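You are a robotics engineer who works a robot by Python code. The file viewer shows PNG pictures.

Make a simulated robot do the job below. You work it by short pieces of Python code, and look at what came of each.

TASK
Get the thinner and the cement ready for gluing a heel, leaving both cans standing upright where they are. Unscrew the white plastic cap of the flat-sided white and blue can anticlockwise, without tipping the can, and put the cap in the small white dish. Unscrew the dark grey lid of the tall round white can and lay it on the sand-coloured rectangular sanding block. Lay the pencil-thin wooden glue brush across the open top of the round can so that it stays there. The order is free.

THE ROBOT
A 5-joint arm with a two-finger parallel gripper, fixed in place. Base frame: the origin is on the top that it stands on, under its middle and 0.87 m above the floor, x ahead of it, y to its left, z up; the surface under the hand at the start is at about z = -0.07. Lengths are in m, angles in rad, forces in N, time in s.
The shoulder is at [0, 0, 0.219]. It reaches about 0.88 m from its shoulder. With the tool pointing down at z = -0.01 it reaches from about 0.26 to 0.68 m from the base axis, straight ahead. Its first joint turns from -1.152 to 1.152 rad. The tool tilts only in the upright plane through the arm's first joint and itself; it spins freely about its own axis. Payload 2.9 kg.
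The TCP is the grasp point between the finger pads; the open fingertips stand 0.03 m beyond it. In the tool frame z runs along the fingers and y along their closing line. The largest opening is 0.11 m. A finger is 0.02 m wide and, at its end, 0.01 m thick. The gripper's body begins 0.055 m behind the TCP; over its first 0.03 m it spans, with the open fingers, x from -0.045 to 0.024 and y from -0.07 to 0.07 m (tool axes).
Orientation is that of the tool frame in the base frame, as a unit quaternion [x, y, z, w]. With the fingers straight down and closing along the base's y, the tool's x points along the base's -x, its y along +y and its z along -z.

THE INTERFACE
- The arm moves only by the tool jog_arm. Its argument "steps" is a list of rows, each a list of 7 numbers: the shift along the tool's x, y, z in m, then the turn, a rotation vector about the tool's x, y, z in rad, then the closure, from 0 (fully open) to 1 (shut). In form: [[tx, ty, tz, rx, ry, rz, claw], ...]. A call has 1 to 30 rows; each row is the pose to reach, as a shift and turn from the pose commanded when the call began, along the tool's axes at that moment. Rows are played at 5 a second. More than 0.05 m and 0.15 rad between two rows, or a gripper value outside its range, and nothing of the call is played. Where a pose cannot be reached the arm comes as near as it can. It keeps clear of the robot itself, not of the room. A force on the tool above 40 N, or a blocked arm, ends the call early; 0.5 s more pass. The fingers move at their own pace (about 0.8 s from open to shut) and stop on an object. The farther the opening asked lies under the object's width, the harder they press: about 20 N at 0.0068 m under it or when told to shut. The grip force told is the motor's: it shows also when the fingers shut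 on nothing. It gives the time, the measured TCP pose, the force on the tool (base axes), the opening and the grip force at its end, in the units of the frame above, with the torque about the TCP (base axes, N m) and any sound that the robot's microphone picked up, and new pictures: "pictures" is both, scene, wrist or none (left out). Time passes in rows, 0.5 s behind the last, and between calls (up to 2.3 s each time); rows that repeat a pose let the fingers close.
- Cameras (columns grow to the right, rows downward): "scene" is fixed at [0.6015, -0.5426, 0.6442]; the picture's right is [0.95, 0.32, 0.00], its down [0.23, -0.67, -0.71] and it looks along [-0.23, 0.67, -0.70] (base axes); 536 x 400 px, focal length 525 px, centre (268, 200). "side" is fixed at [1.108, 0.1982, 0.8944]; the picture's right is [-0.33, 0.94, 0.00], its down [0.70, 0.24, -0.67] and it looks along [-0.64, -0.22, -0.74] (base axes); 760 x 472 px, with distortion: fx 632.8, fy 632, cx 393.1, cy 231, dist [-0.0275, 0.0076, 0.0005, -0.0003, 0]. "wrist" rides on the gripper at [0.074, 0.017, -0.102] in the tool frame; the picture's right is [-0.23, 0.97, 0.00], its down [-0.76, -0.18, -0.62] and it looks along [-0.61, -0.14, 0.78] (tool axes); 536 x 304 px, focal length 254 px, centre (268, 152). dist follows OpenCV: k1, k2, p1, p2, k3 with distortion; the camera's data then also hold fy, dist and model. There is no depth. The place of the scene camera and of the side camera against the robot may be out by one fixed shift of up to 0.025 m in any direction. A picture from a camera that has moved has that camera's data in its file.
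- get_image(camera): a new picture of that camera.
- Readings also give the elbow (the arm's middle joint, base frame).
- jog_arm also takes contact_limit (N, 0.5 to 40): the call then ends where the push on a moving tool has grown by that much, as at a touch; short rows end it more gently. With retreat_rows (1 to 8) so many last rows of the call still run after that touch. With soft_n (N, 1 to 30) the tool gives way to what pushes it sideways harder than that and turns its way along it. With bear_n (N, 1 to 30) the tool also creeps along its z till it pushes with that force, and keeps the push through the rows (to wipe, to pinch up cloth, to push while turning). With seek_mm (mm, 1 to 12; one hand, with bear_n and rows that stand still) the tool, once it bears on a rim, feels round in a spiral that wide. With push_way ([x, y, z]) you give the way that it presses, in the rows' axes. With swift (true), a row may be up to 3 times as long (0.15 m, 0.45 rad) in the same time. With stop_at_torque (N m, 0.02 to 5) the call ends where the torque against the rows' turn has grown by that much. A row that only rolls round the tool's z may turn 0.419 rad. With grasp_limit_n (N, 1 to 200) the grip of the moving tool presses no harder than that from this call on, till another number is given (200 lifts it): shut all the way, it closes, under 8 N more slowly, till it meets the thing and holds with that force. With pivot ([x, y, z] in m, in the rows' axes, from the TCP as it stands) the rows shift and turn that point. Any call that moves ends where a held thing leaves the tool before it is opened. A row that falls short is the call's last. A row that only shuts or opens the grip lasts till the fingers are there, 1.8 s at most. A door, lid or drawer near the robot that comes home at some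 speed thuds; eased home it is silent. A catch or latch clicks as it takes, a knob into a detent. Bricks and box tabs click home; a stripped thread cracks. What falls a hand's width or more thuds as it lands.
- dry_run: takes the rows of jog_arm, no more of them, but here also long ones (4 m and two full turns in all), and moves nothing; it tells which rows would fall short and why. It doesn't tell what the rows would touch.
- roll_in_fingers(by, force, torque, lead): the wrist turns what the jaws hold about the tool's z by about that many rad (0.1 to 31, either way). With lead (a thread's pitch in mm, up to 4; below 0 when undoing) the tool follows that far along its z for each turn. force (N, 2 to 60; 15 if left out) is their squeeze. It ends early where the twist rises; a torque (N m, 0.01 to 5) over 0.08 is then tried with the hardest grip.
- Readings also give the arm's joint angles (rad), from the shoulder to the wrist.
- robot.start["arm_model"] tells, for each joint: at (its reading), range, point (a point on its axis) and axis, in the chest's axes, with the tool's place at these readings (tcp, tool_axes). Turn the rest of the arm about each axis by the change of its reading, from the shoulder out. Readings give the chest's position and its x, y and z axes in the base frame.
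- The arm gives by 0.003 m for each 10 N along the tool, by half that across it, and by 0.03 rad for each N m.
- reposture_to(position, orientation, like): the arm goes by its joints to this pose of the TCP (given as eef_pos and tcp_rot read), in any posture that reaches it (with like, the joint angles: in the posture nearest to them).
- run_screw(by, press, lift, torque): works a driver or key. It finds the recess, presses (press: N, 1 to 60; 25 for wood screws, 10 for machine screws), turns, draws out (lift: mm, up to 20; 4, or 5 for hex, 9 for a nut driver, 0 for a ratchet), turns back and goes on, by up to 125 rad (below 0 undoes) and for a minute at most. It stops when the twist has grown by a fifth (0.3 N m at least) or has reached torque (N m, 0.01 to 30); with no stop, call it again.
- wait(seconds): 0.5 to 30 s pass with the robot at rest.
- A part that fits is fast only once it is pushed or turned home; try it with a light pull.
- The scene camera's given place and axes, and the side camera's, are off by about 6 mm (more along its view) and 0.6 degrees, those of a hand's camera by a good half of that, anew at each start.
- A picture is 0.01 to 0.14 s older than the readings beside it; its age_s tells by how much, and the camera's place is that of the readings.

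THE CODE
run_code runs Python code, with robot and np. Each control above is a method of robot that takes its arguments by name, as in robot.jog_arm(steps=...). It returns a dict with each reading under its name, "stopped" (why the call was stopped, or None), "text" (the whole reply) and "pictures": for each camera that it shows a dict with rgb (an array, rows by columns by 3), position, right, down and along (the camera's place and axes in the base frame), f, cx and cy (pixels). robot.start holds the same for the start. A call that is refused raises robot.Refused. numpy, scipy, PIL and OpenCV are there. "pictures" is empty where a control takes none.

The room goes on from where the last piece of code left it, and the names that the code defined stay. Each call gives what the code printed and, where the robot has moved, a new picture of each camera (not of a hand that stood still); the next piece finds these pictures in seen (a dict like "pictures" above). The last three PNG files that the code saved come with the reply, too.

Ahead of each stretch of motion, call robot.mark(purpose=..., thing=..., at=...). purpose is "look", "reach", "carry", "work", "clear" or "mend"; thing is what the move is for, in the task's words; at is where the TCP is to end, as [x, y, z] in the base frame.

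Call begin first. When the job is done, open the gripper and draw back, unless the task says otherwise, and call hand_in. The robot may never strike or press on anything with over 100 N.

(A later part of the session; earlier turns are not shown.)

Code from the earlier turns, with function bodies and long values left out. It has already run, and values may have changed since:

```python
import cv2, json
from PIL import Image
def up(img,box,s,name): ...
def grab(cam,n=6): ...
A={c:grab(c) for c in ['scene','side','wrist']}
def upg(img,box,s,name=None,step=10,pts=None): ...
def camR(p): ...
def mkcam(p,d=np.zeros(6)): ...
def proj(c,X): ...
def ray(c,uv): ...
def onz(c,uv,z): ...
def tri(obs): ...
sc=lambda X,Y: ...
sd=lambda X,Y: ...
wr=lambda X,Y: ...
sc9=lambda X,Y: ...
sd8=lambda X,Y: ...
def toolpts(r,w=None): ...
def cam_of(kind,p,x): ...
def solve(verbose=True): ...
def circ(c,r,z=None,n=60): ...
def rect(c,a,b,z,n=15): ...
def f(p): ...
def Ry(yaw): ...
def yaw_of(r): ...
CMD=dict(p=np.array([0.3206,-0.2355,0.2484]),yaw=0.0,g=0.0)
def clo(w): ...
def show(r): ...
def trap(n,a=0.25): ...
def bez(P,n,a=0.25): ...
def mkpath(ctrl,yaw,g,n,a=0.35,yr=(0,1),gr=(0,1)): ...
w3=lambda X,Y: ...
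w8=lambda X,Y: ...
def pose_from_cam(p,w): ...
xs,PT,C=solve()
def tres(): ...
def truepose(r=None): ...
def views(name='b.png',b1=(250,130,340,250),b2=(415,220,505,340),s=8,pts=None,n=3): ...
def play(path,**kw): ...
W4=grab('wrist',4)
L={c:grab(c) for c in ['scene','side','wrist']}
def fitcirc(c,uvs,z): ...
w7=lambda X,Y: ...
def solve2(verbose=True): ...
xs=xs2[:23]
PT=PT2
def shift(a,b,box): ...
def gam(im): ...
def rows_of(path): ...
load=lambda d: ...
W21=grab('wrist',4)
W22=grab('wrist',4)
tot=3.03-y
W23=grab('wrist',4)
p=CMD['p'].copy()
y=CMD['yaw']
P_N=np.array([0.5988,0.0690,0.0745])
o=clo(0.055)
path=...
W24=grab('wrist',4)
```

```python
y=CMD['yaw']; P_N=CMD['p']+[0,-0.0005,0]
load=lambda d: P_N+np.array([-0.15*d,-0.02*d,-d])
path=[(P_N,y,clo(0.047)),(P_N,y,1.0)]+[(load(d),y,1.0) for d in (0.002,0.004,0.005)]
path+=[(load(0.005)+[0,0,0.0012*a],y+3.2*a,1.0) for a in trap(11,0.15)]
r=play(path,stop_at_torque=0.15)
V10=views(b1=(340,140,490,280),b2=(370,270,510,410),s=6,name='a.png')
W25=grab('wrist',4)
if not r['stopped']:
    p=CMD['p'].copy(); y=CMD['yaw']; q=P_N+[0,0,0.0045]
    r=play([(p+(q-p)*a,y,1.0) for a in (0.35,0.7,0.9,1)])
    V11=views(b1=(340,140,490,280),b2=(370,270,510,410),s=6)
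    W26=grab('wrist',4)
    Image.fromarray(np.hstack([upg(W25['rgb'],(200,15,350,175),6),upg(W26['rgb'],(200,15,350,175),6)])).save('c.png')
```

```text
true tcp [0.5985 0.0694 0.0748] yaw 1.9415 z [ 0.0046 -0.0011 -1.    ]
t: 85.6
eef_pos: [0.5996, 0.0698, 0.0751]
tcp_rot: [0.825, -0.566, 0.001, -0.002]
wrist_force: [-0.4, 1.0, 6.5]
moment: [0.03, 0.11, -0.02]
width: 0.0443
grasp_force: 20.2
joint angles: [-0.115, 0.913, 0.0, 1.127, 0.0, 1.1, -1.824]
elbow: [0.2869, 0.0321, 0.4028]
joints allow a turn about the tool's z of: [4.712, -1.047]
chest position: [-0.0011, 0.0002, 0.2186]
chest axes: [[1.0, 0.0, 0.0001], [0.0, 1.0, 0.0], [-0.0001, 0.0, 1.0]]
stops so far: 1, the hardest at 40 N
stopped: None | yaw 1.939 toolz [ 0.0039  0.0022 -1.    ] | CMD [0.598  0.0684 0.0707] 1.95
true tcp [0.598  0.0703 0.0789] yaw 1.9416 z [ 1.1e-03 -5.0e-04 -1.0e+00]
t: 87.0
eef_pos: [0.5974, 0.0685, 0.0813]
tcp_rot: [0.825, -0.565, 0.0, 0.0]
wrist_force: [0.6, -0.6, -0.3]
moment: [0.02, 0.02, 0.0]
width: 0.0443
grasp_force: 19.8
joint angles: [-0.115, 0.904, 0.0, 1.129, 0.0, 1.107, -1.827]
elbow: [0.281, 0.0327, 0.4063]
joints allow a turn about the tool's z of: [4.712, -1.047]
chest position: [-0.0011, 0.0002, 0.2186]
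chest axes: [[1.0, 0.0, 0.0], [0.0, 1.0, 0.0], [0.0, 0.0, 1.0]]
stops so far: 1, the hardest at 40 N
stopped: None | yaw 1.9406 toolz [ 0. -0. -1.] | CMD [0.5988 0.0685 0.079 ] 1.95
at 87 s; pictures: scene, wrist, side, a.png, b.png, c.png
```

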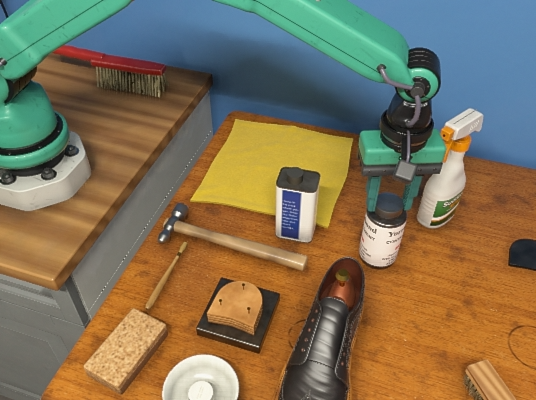

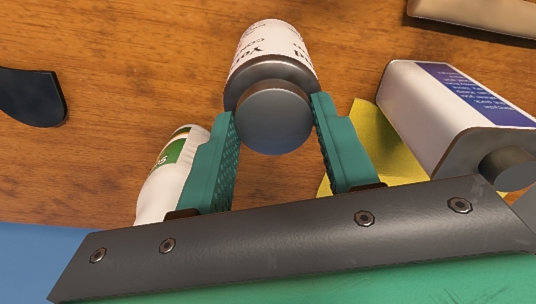

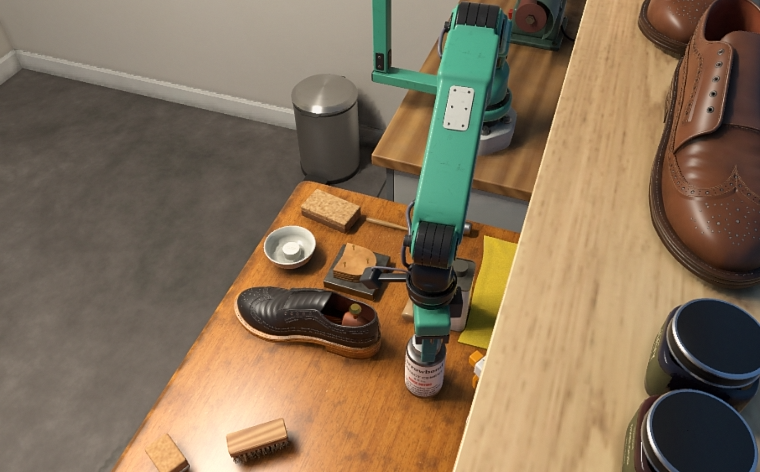

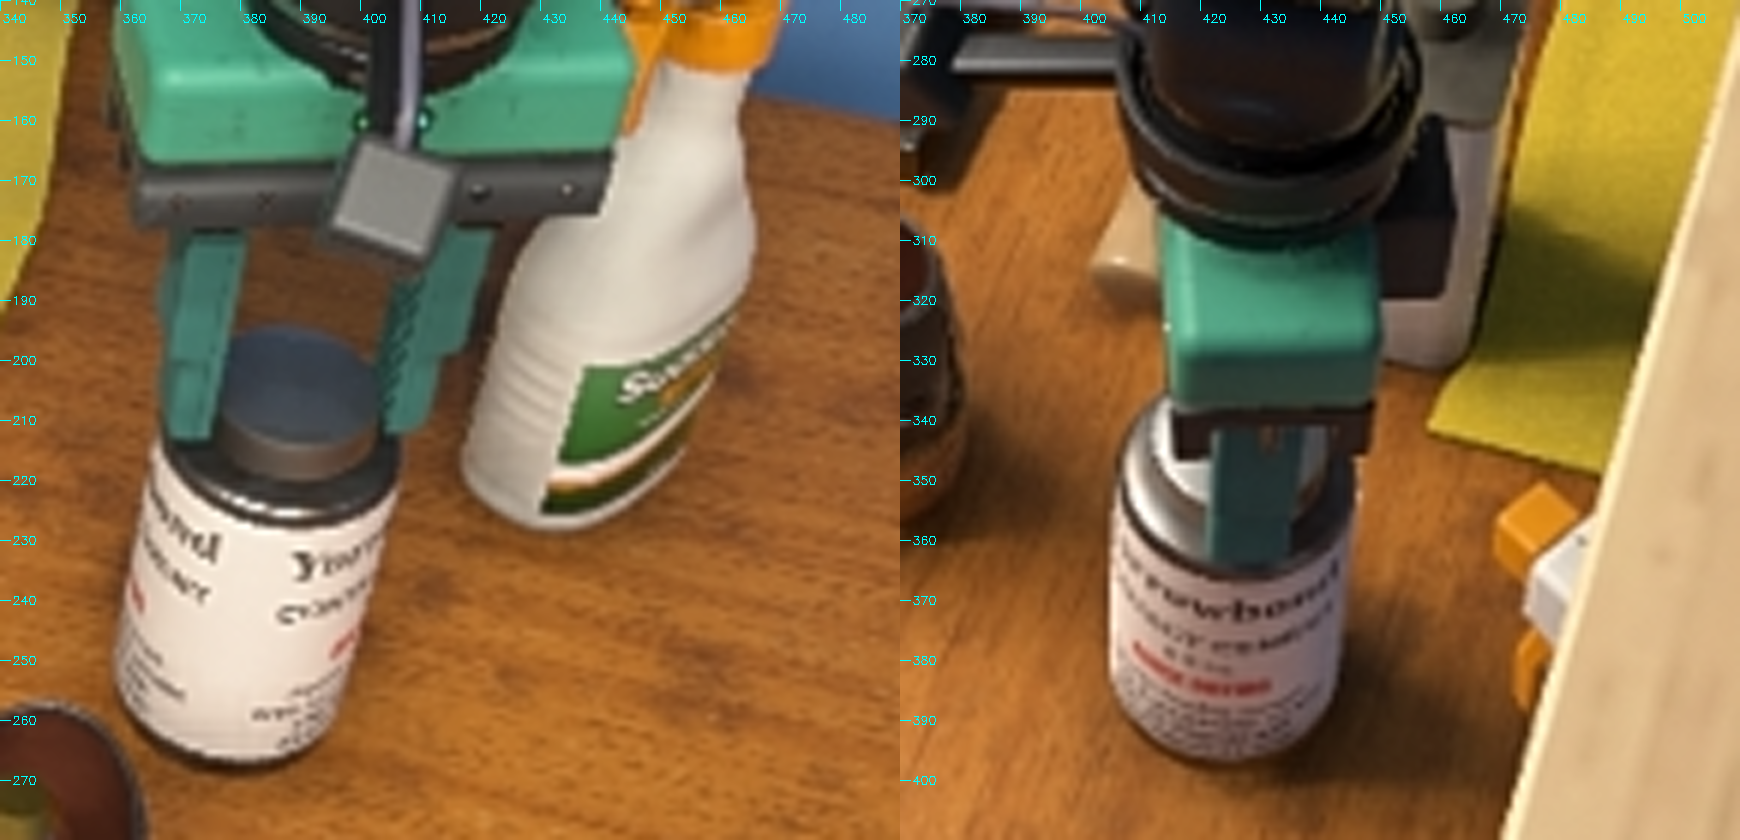

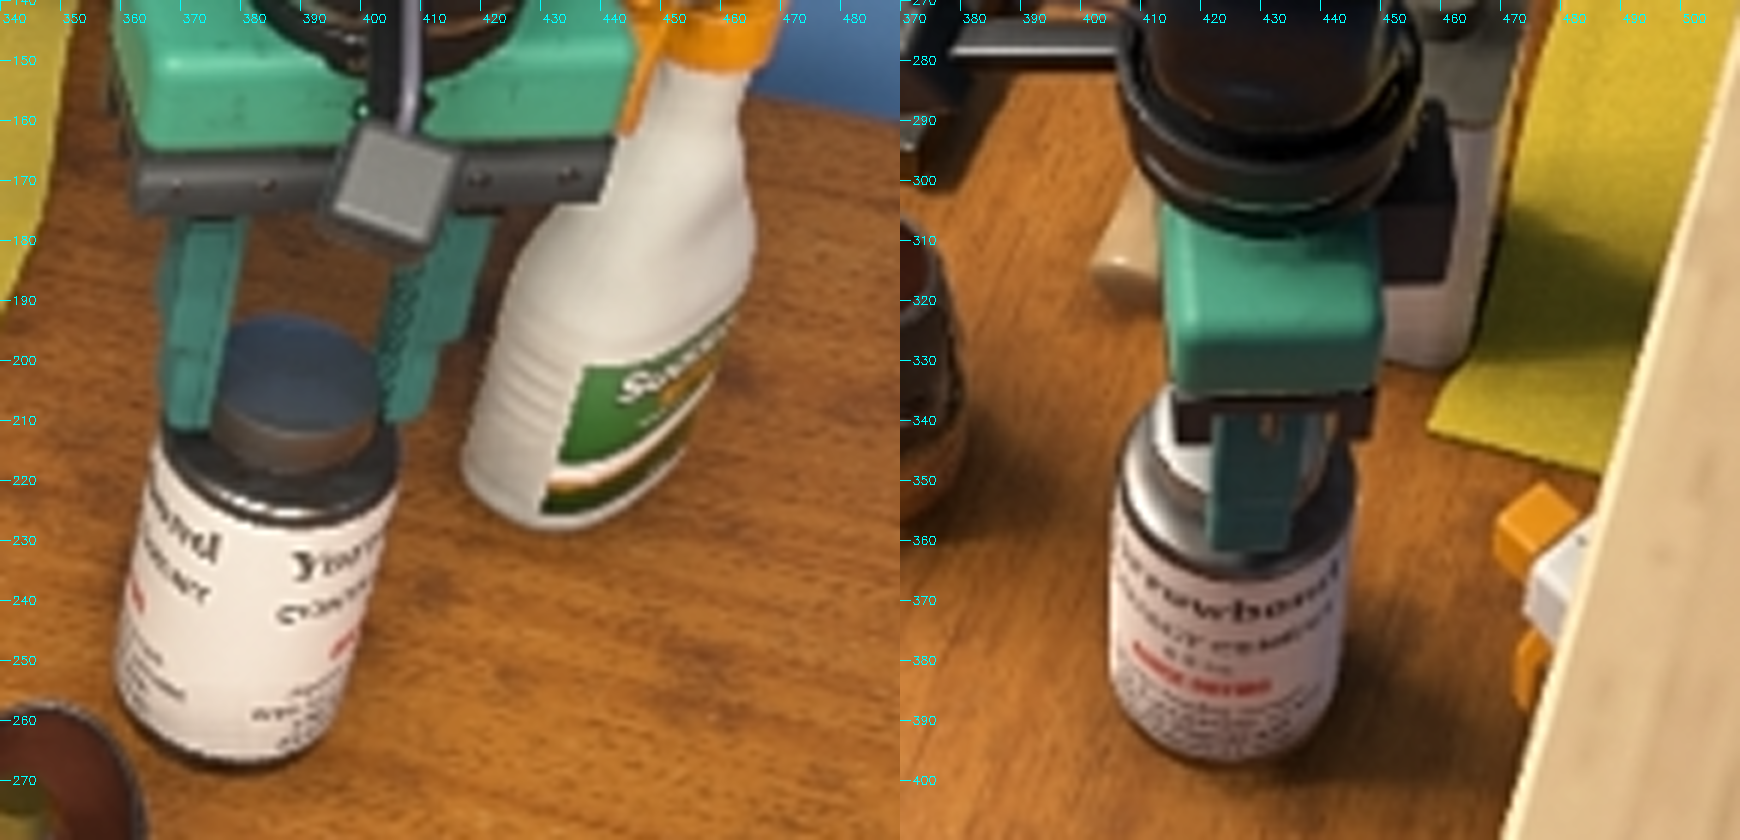

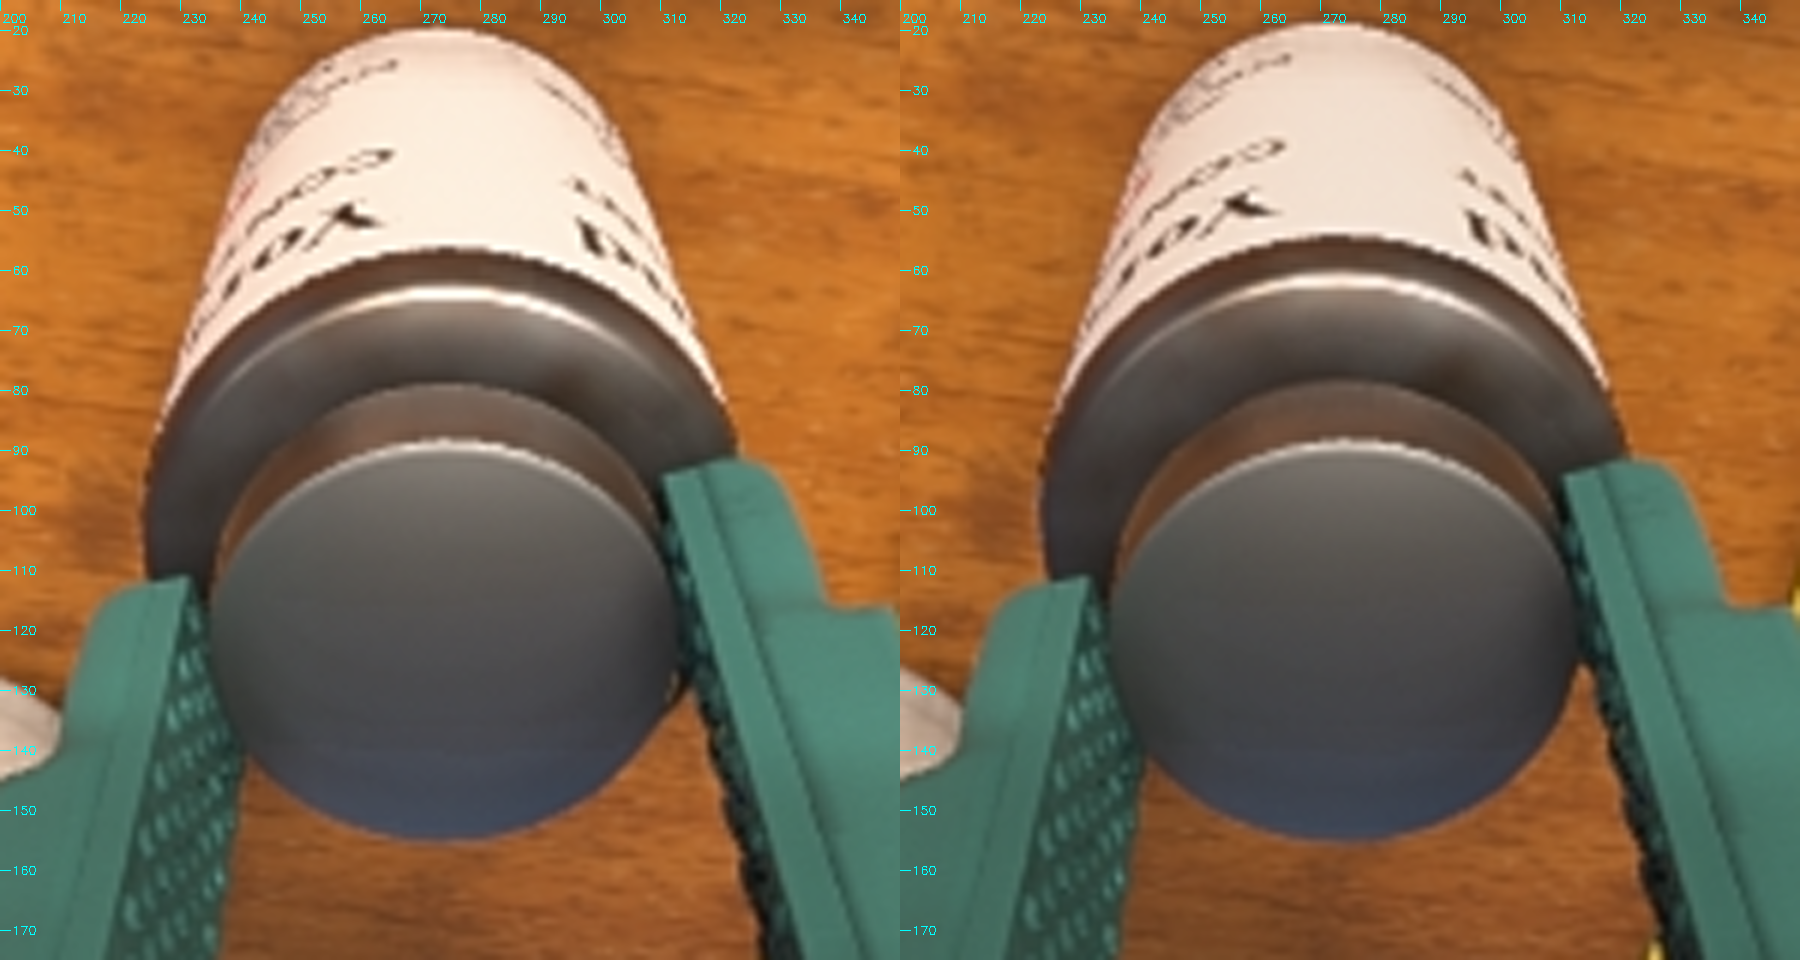

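```python
BL=np.mean([PT[k] for k in ('b1','b2','b3','b4')],0); print(BL)
robot.mark(purpose='carry',thing='dark grey lid to the sanding block',at=[float(BL[0]),float(BL[1]),-0.010])
p=CMD['p'].copy(); y=CMD['yaw']
r=play([(p+[0,0,dz],y,1.0) for dz in (0.004,0.011,0.022,0.034,0.042)])
V12=views(b1=(345,150,445,270),b2=(380,285,480,405),s=8,n=8)
W27=grab('wrist',4); upg(W27['rgb'],(200,0,350,175),7,'c.png');
```

```text
[ 0.29026979 -0.23065802 -0.04370077]
true tcp [0.5974 0.0689 0.1207] yaw 1.9438 z [ 0.001 -0.001 -1.   ]
t: 88.5
eef_pos: [0.5991, 0.0687, 0.1223]
tcp_rot: [0.825, -0.565, 0.0, 0.0]
wrist_force: [-0.7, 0.6, 0.2]
moment: [0.01, -0.01, -0.04]
width: 0.0443
grasp_force: 19.8
joint angles: [-0.113, 0.853, 0.0, 1.093, 0.0, 1.194, -1.827]
elbow: [0.274, 0.0304, 0.4196]
joints allow a turn about the tool's z of: [4.712, -1.047]
chest position: [-0.0011, 0.0002, 0.2186]
chest axes: [[1.0, 0.0, 0.0], [0.0, 1.0, 0.0], [0.0, 0.0, 1.0]]
stops so far: 1, the hardest at 40 N
stopped: None | yaw 1.9406 toolz [ 0. -0. -1.] | CMD [0.5988 0.0685 0.121 ] 1.95
at 89 s; pictures: scene, wrist, side, b.png, c.png
```

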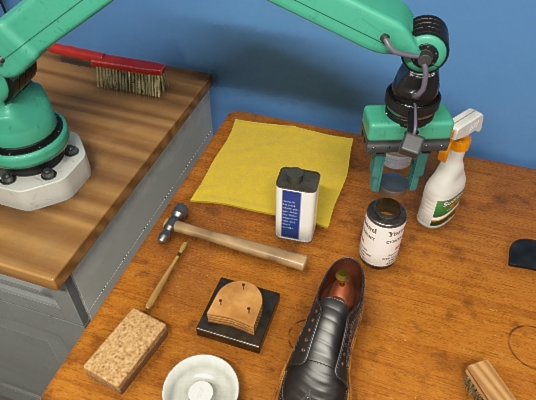

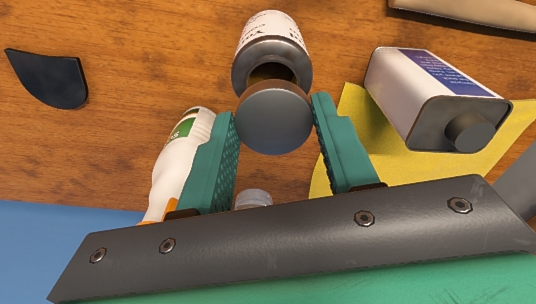

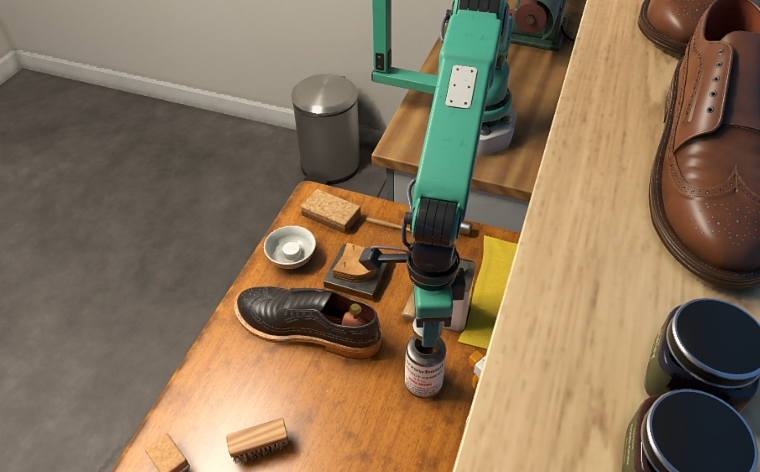

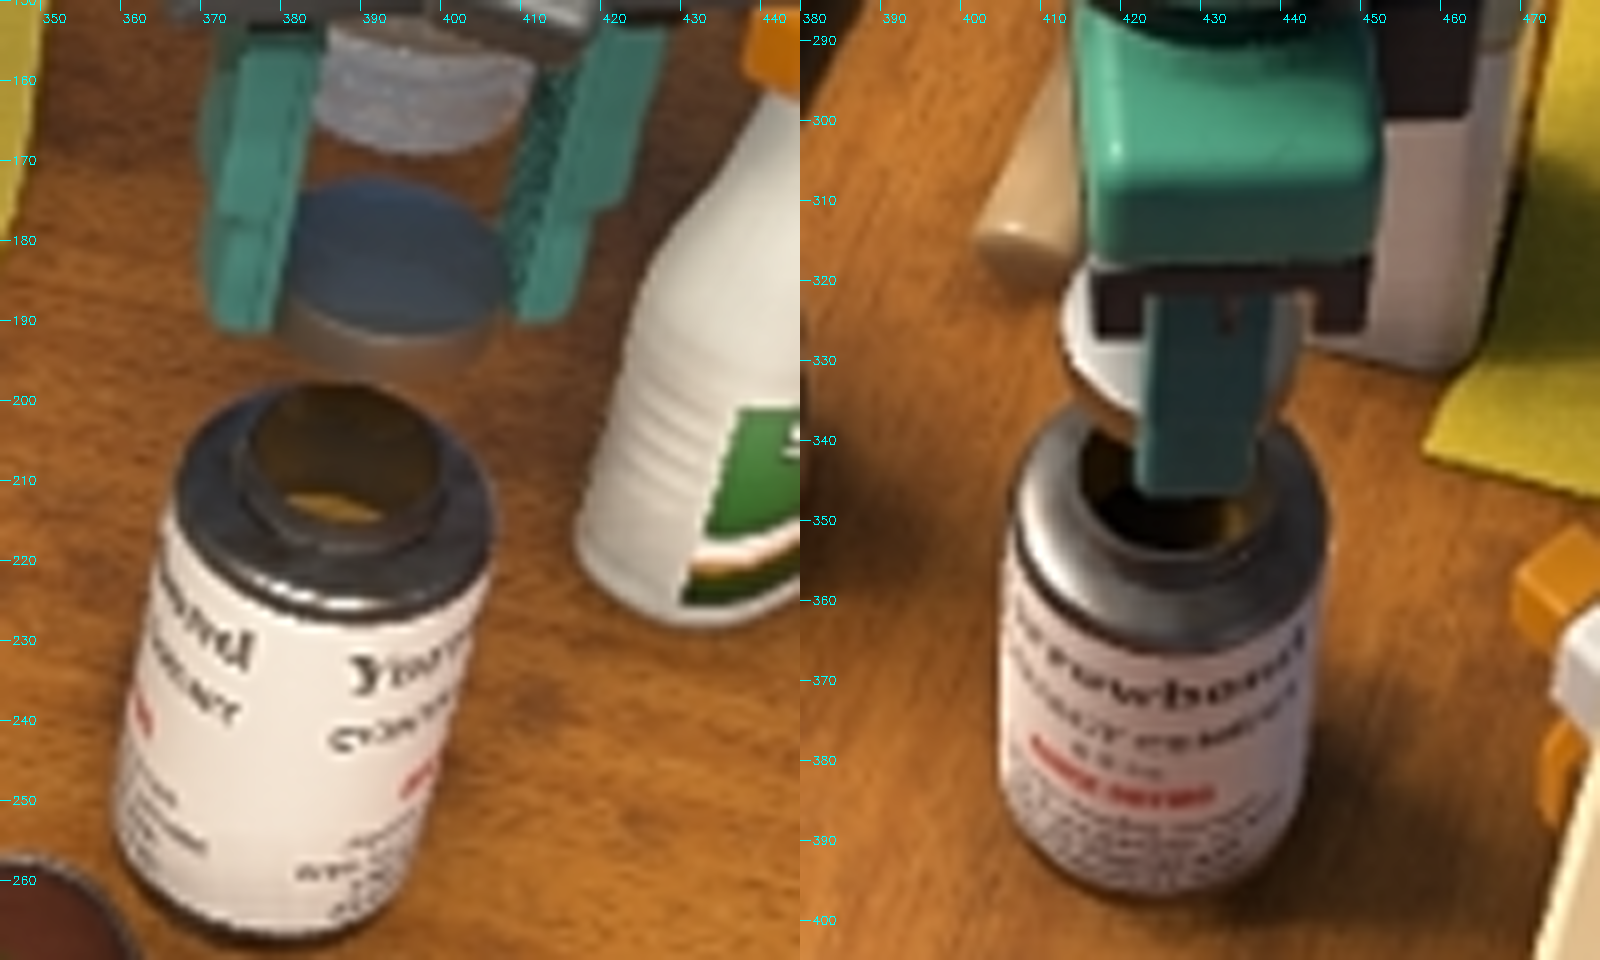

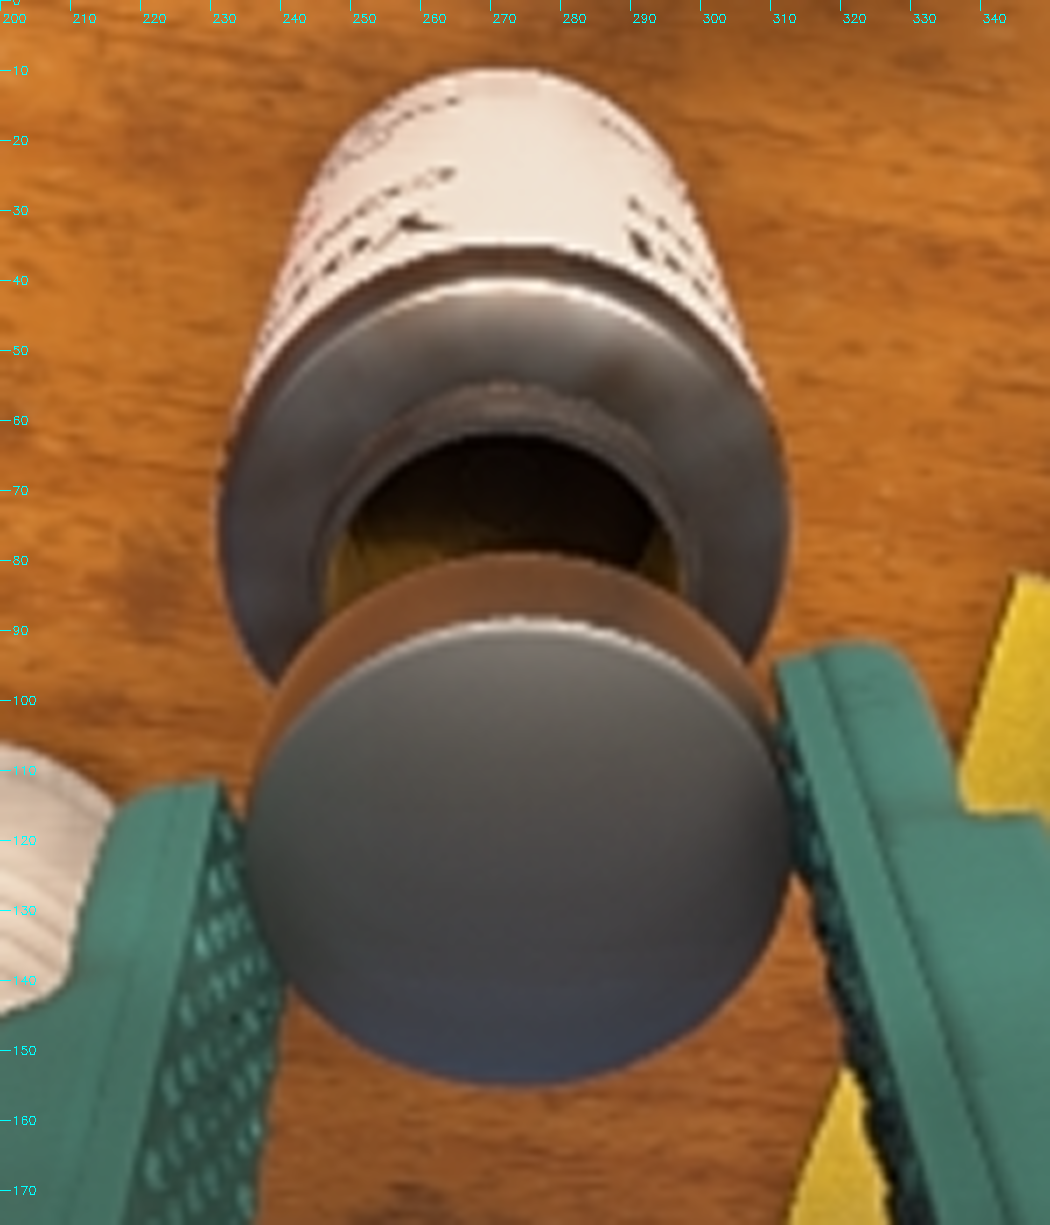

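```python
path=mkpath([[0.56,0.03,0.145],[BL[0]+0.03,BL[1]+0.03,0.13],[BL[0],BL[1],0.07],[BL[0],BL[1],0.006]],np.pi/2,1.0,16,yr=(0.1,0.9))
print(robot.dry_run(steps=rows_of(path))['text'])
r=play(path)
views(b1=(60,260,200,400),b2=(270,120,410,260),s=6)
W28=grab('wrist',6); c=cam_of('wrist',W28,xs)
upg(W28['rgb'],(130,0,430,230),5,'c.png',pts=proj(c,np.vstack([circ(BL,0.022)]+[PT[k] for k in ('b1','b2','b3','b4','bend','ferr')])));
```

```text
max step 0.0464 0.037
every row is in reach
true tcp [ 0.289  -0.2286  0.0068] yaw 1.5681 z [-0.0025  0.0021 -1.    ]
t: 92.2
eef_pos: [0.2897, -0.2292, 0.0058]
tcp_rot: [-0.706, 0.708, 0.001, -0.001]
wrist_force: [-0.2, 0.5, 0.0]
moment: [0.04, -0.02, -0.01]
width: 0.0443
grasp_force: 19.6
joint angles: [0.67, 0.517, 0.0, 2.169, 0.0, 0.459, -2.238]
elbow: [0.1492, -0.1216, 0.4997]
joints allow a turn about the tool's z of: [5.236, -0.698]
chest position: [-0.0011, 0.0002, 0.2186]
chest axes: [[1.0, 0.0, 0.0], [0.0, 1.0, 0.0], [0.0, 0.0, 1.0]]
stops so far: 1, the hardest at 40 N
stopped: None | yaw 1.568 toolz [-0.0028  0.     -1.    ] | CMD [ 0.2903 -0.2307  0.006 ] 1.5708
at 92 s; pictures: scene, wrist, side, b.png, c.png
```

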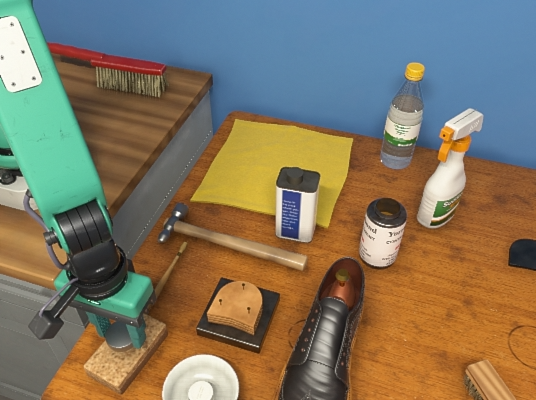

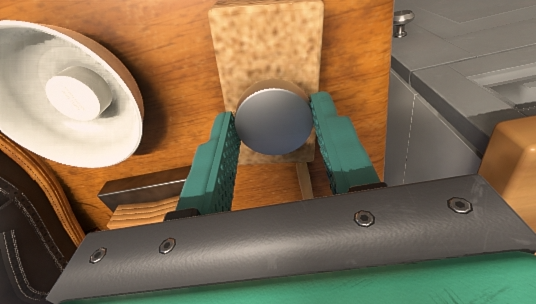

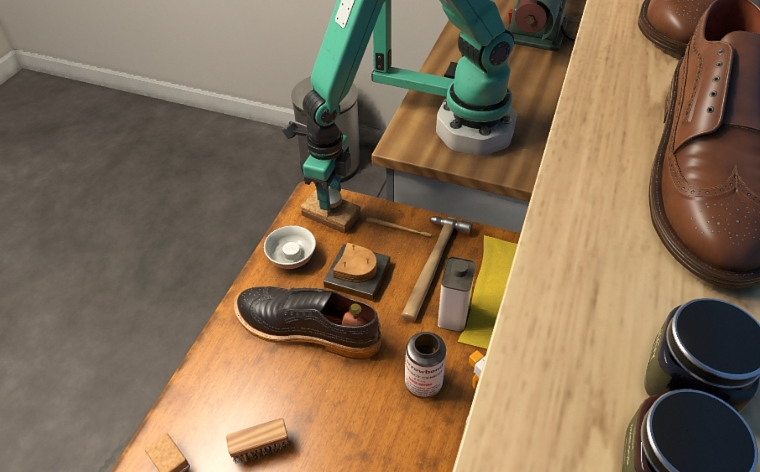

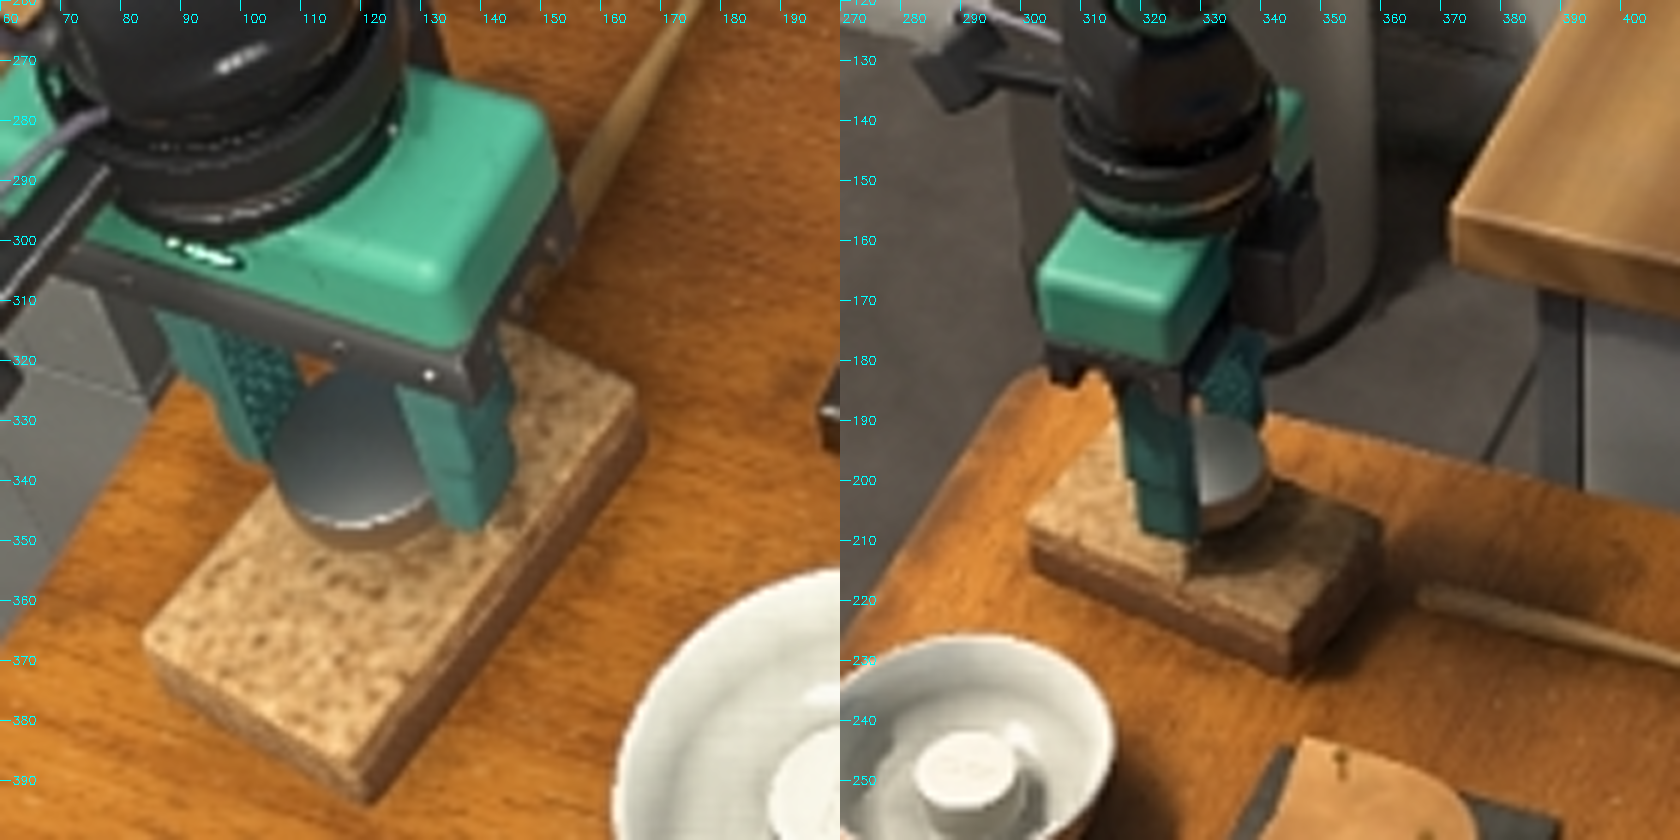

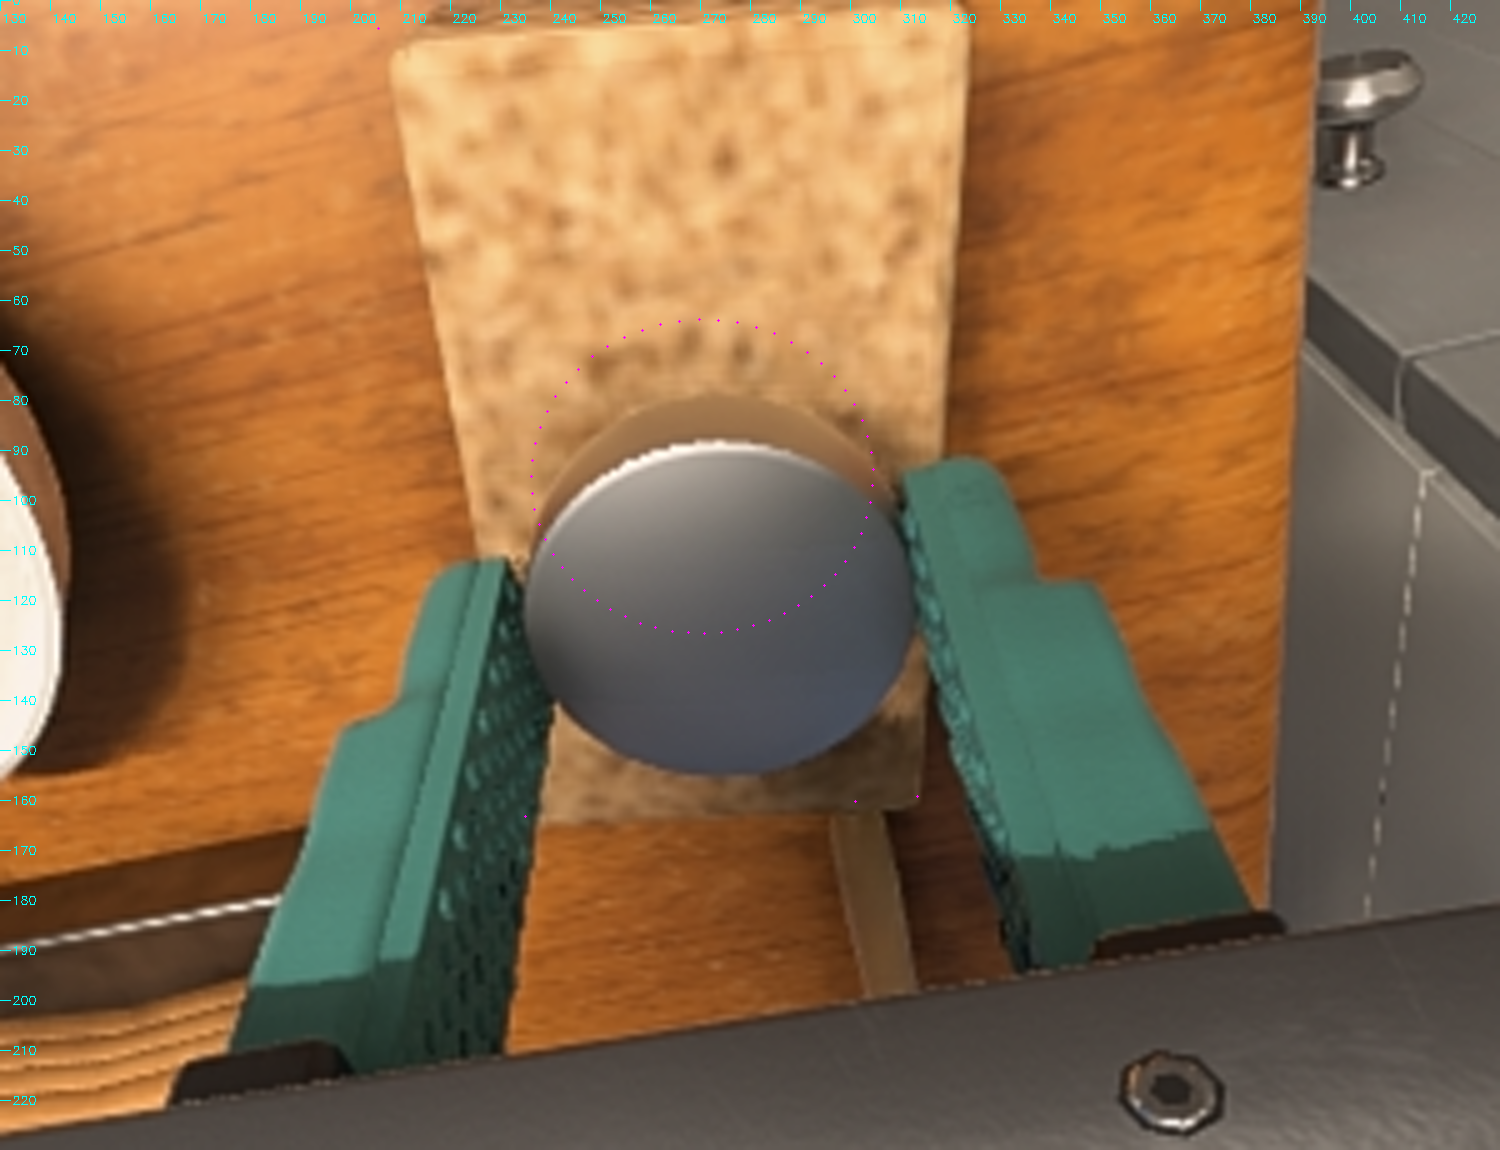

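```python
p=CMD['p'].copy(); y=CMD['yaw']
zs=[0.001,-0.003,-0.006,-0.008,-0.0095,-0.011,-0.0125,-0.014,-0.0155,-0.017]
r=play([([p[0]-0.0007,p[1],z],y,1.0) for z in zs],contact_limit=2.0)
print(robot.dry_run(steps=rows_of([([0.28,-0.093,-0.04],np.pi/2,1.0)]))['text'])
# brush profile from the earlier wrist view
c4=cam_of('wrist',W4,xs)
ys=np.arange(-0.17,0.0,0.0002); xs_=np.arange(0.26,0.30,0.0002)
def ortho(c,img,z):
    G=np.array([[x,y,z] for x in xs_ for y in ys]); uv=(proj(c,G)-0.5).reshape(len(xs_),len(ys),2).astype(np.float32)
    return cv2.remap(img,uv[...,0],uv[...,1],cv2.INTER_CUBIC)
O=np.vstack([ortho(c4,W4['rgb'],-0.0635),ortho(C['wrist2'],L['wrist']['rgb'],-0.0635),ortho(C['scene0'],A['scene']['rgb'],-0.0635),ortho(C['side0'],A['side']['rgb'],-0.0635)])
O=cv2.resize(O,None,fx=1.6,fy=1.6)
for yy in np.arange(-0.16,0,0.01):
    X=int((yy+0.17)/0.0002*1.6); cv2.line(O,(X,0),(X,15),(0,255,255),1); cv2.putText(O,'%d'%round(yy*1000),(X+2,28),0,0.4,(0,255,255),1)
Image.fromarray(O).save('a.png')
```

```text
true tcp [ 0.2875 -0.2275 -0.0074] yaw 1.5687 z [-7.e-04  3.e-04 -1.e+00]
t: 94.1
eef_pos: [0.2883, -0.2283, -0.0081]
tcp_rot: [-0.706, 0.708, 0.001, -0.001]
wrist_force: [0.6, 0.4, 0.3]
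moment: [-0.02, -0.01, -0.03]
width: 0.0443
grasp_force: 19.9
joint angles: [0.67, 0.555, 0.0, 2.169, 0.0, 0.419, -2.238]
elbow: [0.1604, -0.1285, 0.4957]
joints allow a turn about the tool's z of: [5.236, -0.698]
chest position: [-0.0011, 0.0002, 0.2186]
chest axes: [[1.0, 0.0, 0.0], [0.0, 1.0, 0.0], [0.0, 0.0, 1.0]]
stops so far: 1, the hardest at 40 N
stopped in row 7: the force on the tool changed by as much as was asked; the commanded pose now lies on the row's line, as far along as the tool got
stopped: stopped in row 7: the force on the tool changed by as much as was asked; the commanded pose now lies on the row's line, as far along as the tool got | yaw 1.568 toolz [-0.0028  0.     -1.    ] | CMD [ 0.2875 -0.2275 -0.0075] 1.568
every row is in reach
at 94 s; pictures: scene, wrist, side, a.png
```

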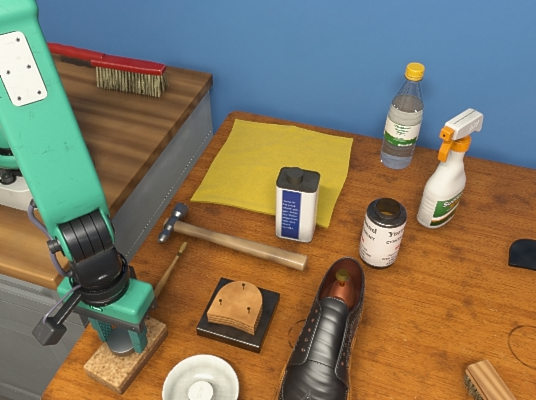

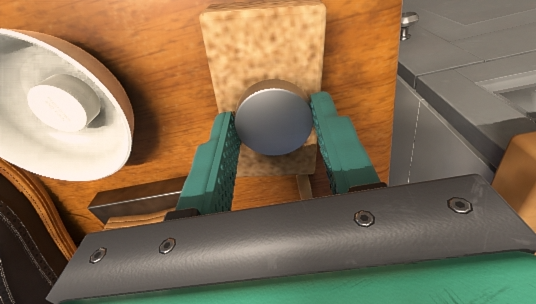

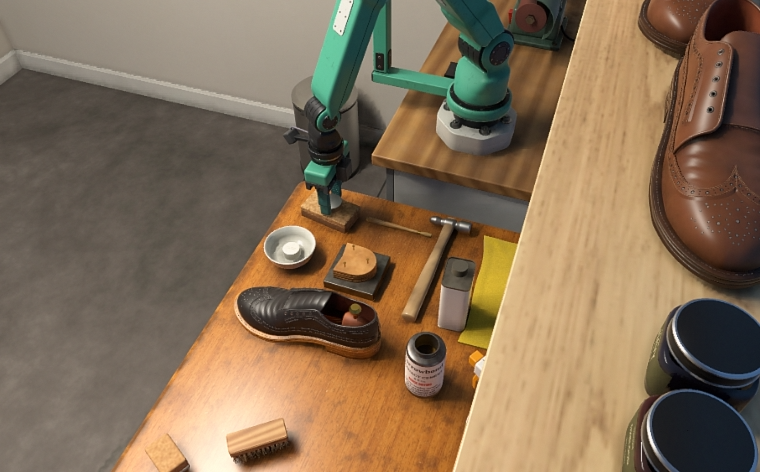

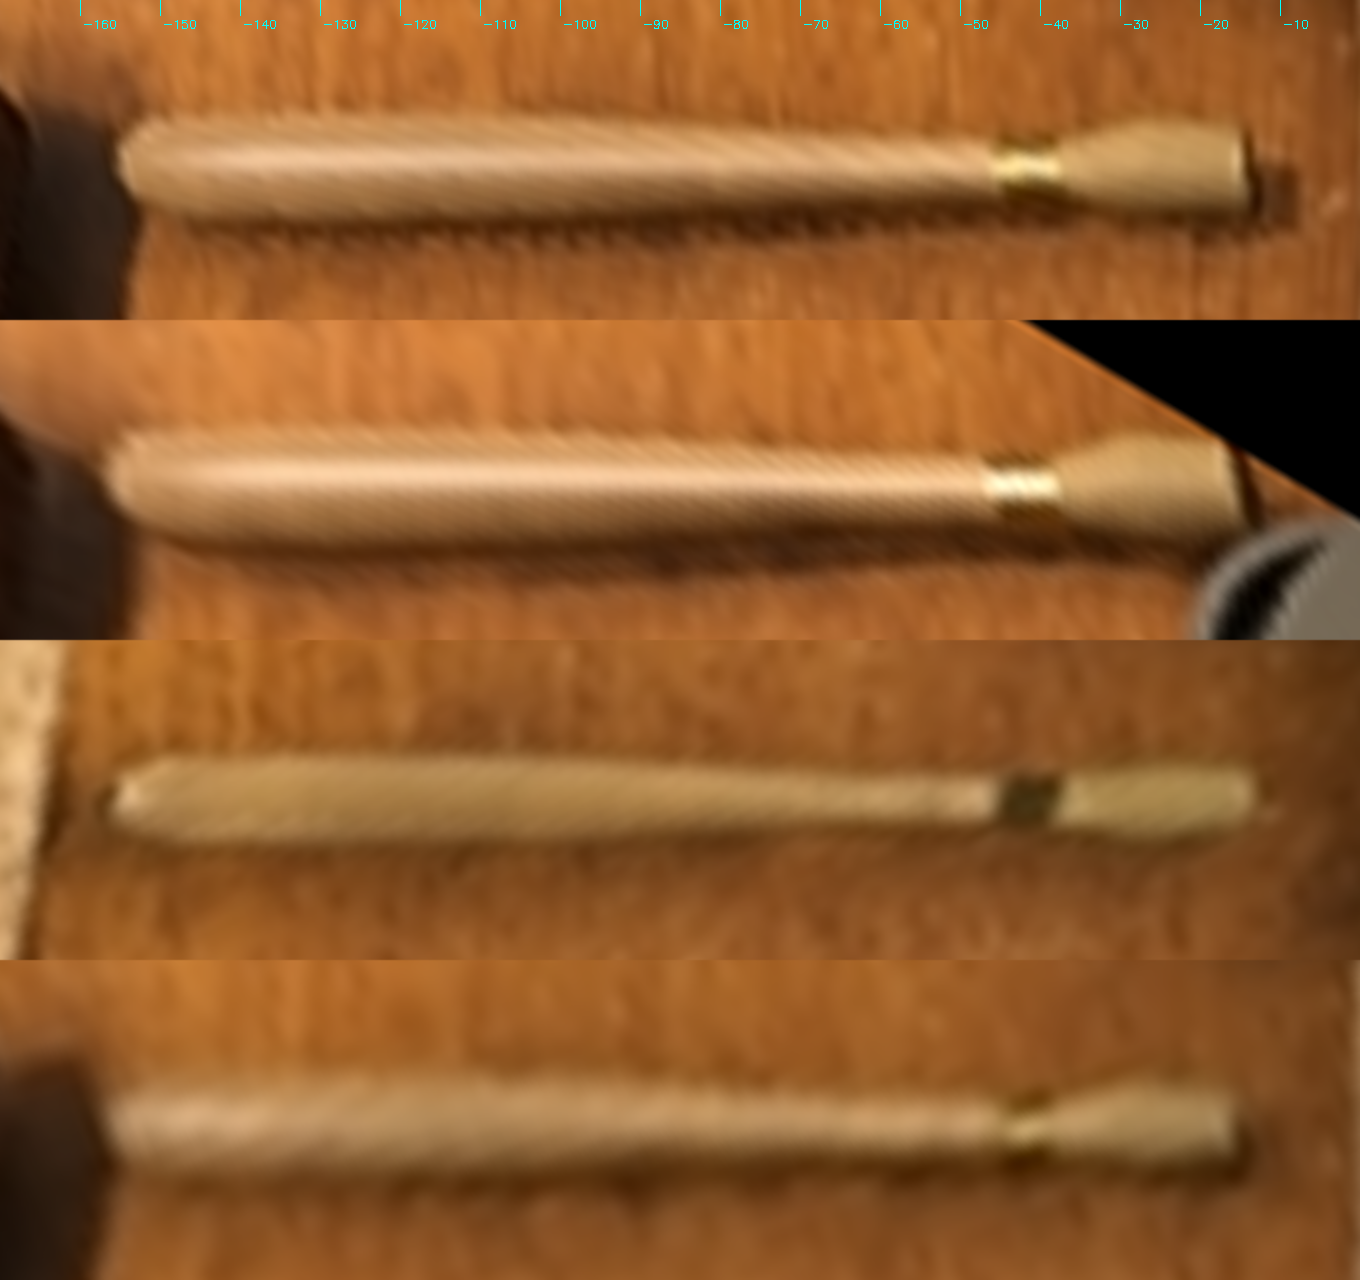

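```python
CMD['p']=np.array([0.2893,-0.2303,-0.008]); CMD['yaw']=np.pi/2
p=CMD['p'].copy(); y=CMD['yaw']; o=clo(0.056)
robot.mark(purpose='clear',thing='dark grey lid on the sanding block',at=[float(p[0]),float(p[1]),0.015])
r=play([(p,y,o),(p+[0,0,0.0005],y,o),(p+[0,0,0.003],y,o),(p+[0,0,0.012],y,o),(p+[0,0,0.023],y,o)])
robot.mark(purpose='reach',thing='wooden glue brush',at=[0.2803,-0.093,-0.036])
path=mkpath([[p[0],p[1]+0.02,0.045],[0.2803,-0.093,0.05],[0.2803,-0.093,-0.010]],y,clo(0.03),9,gr=(0.2,0.8))
r=play(path)
views(b1=(110,200,250,340),b2=(320,130,460,270),s=6)
W29=grab('wrist',6); c=cam_of('wrist',W29,xs); q=pose_from_cam(W29,0.03)
ln=np.array([[0.2803,yy,-0.063] for yy in np.arange(-0.155,-0.014,0.005)])
upg(W29['rgb'],(160,0,400,210),6,'c.png',pts=proj(c,np.vstack([ln,[np.r_[q['eef_pos'][:2],-0.063]],PT['b1'],PT['b2']])));
```

```text
true tcp [ 0.2868 -0.229   0.0147] yaw 1.568 z [-6.0e-04  1.8e-03 -1.0e+00]
t: 95.8
eef_pos: [0.2873, -0.2291, 0.0151]
tcp_rot: [-0.706, 0.708, 0.001, -0.001]
wrist_force: [0.2, -0.2, 0.8]
moment: [0.03, 0.04, 0.0]
width: 0.0563
grasp_force: 0.1
joint angles: [0.672, 0.492, 0.0, 2.171, 0.0, 0.48, -2.239]
elbow: [0.1449, -0.118, 0.508]
joints allow a turn about the tool's z of: [5.236, -0.698]
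chest position: [-0.0011, 0.0002, 0.2186]
chest axes: [[1.0, 0.0, 0.0], [0.0, 1.0, 0.0], [0.0, 0.0, 1.0]]
stops so far: 1, the hardest at 40 N
stopped: None | yaw 1.568 toolz [-0.0028  0.     -1.    ] | CMD [ 0.2893 -0.2303  0.015 ] 1.5708
max step 0.0285 0.0
true tcp [ 0.2788 -0.0917 -0.0111] yaw 1.5669 z [ 6.0e-04 -1.3e-03 -1.0e+00]
t: 98.1
eef_pos: [0.2801, -0.0911, -0.0098]
tcp_rot: [-0.705, 0.709, 0.0, -0.001]
wrist_force: [0.1, 0.4, -0.2]
moment: [-0.01, 0.0, 0.03]
width: 0.0302
grasp_force: 0.1
joint angles: [0.316, 0.456, 0.0, 2.417, 0.0, 0.269, -1.881]
elbow: [0.1665, -0.0535, 0.5125]
joints allow a turn about the tool's z of: [4.887, -1.047]
chest position: [-0.0011, 0.0002, 0.2186]
chest axes: [[1.0, 0.0, 0.0], [0.0, 1.0, 0.0], [0.0, 0.0, 1.0]]
stops so far: 1, the hardest at 40 N
stopped: None | yaw 1.5651 toolz [-0.0014 -0.0014 -1.    ] | CMD [ 0.2803 -0.093  -0.01  ] 1.5708
at 98 s; pictures: scene, wrist, side, b.png, c.png
```

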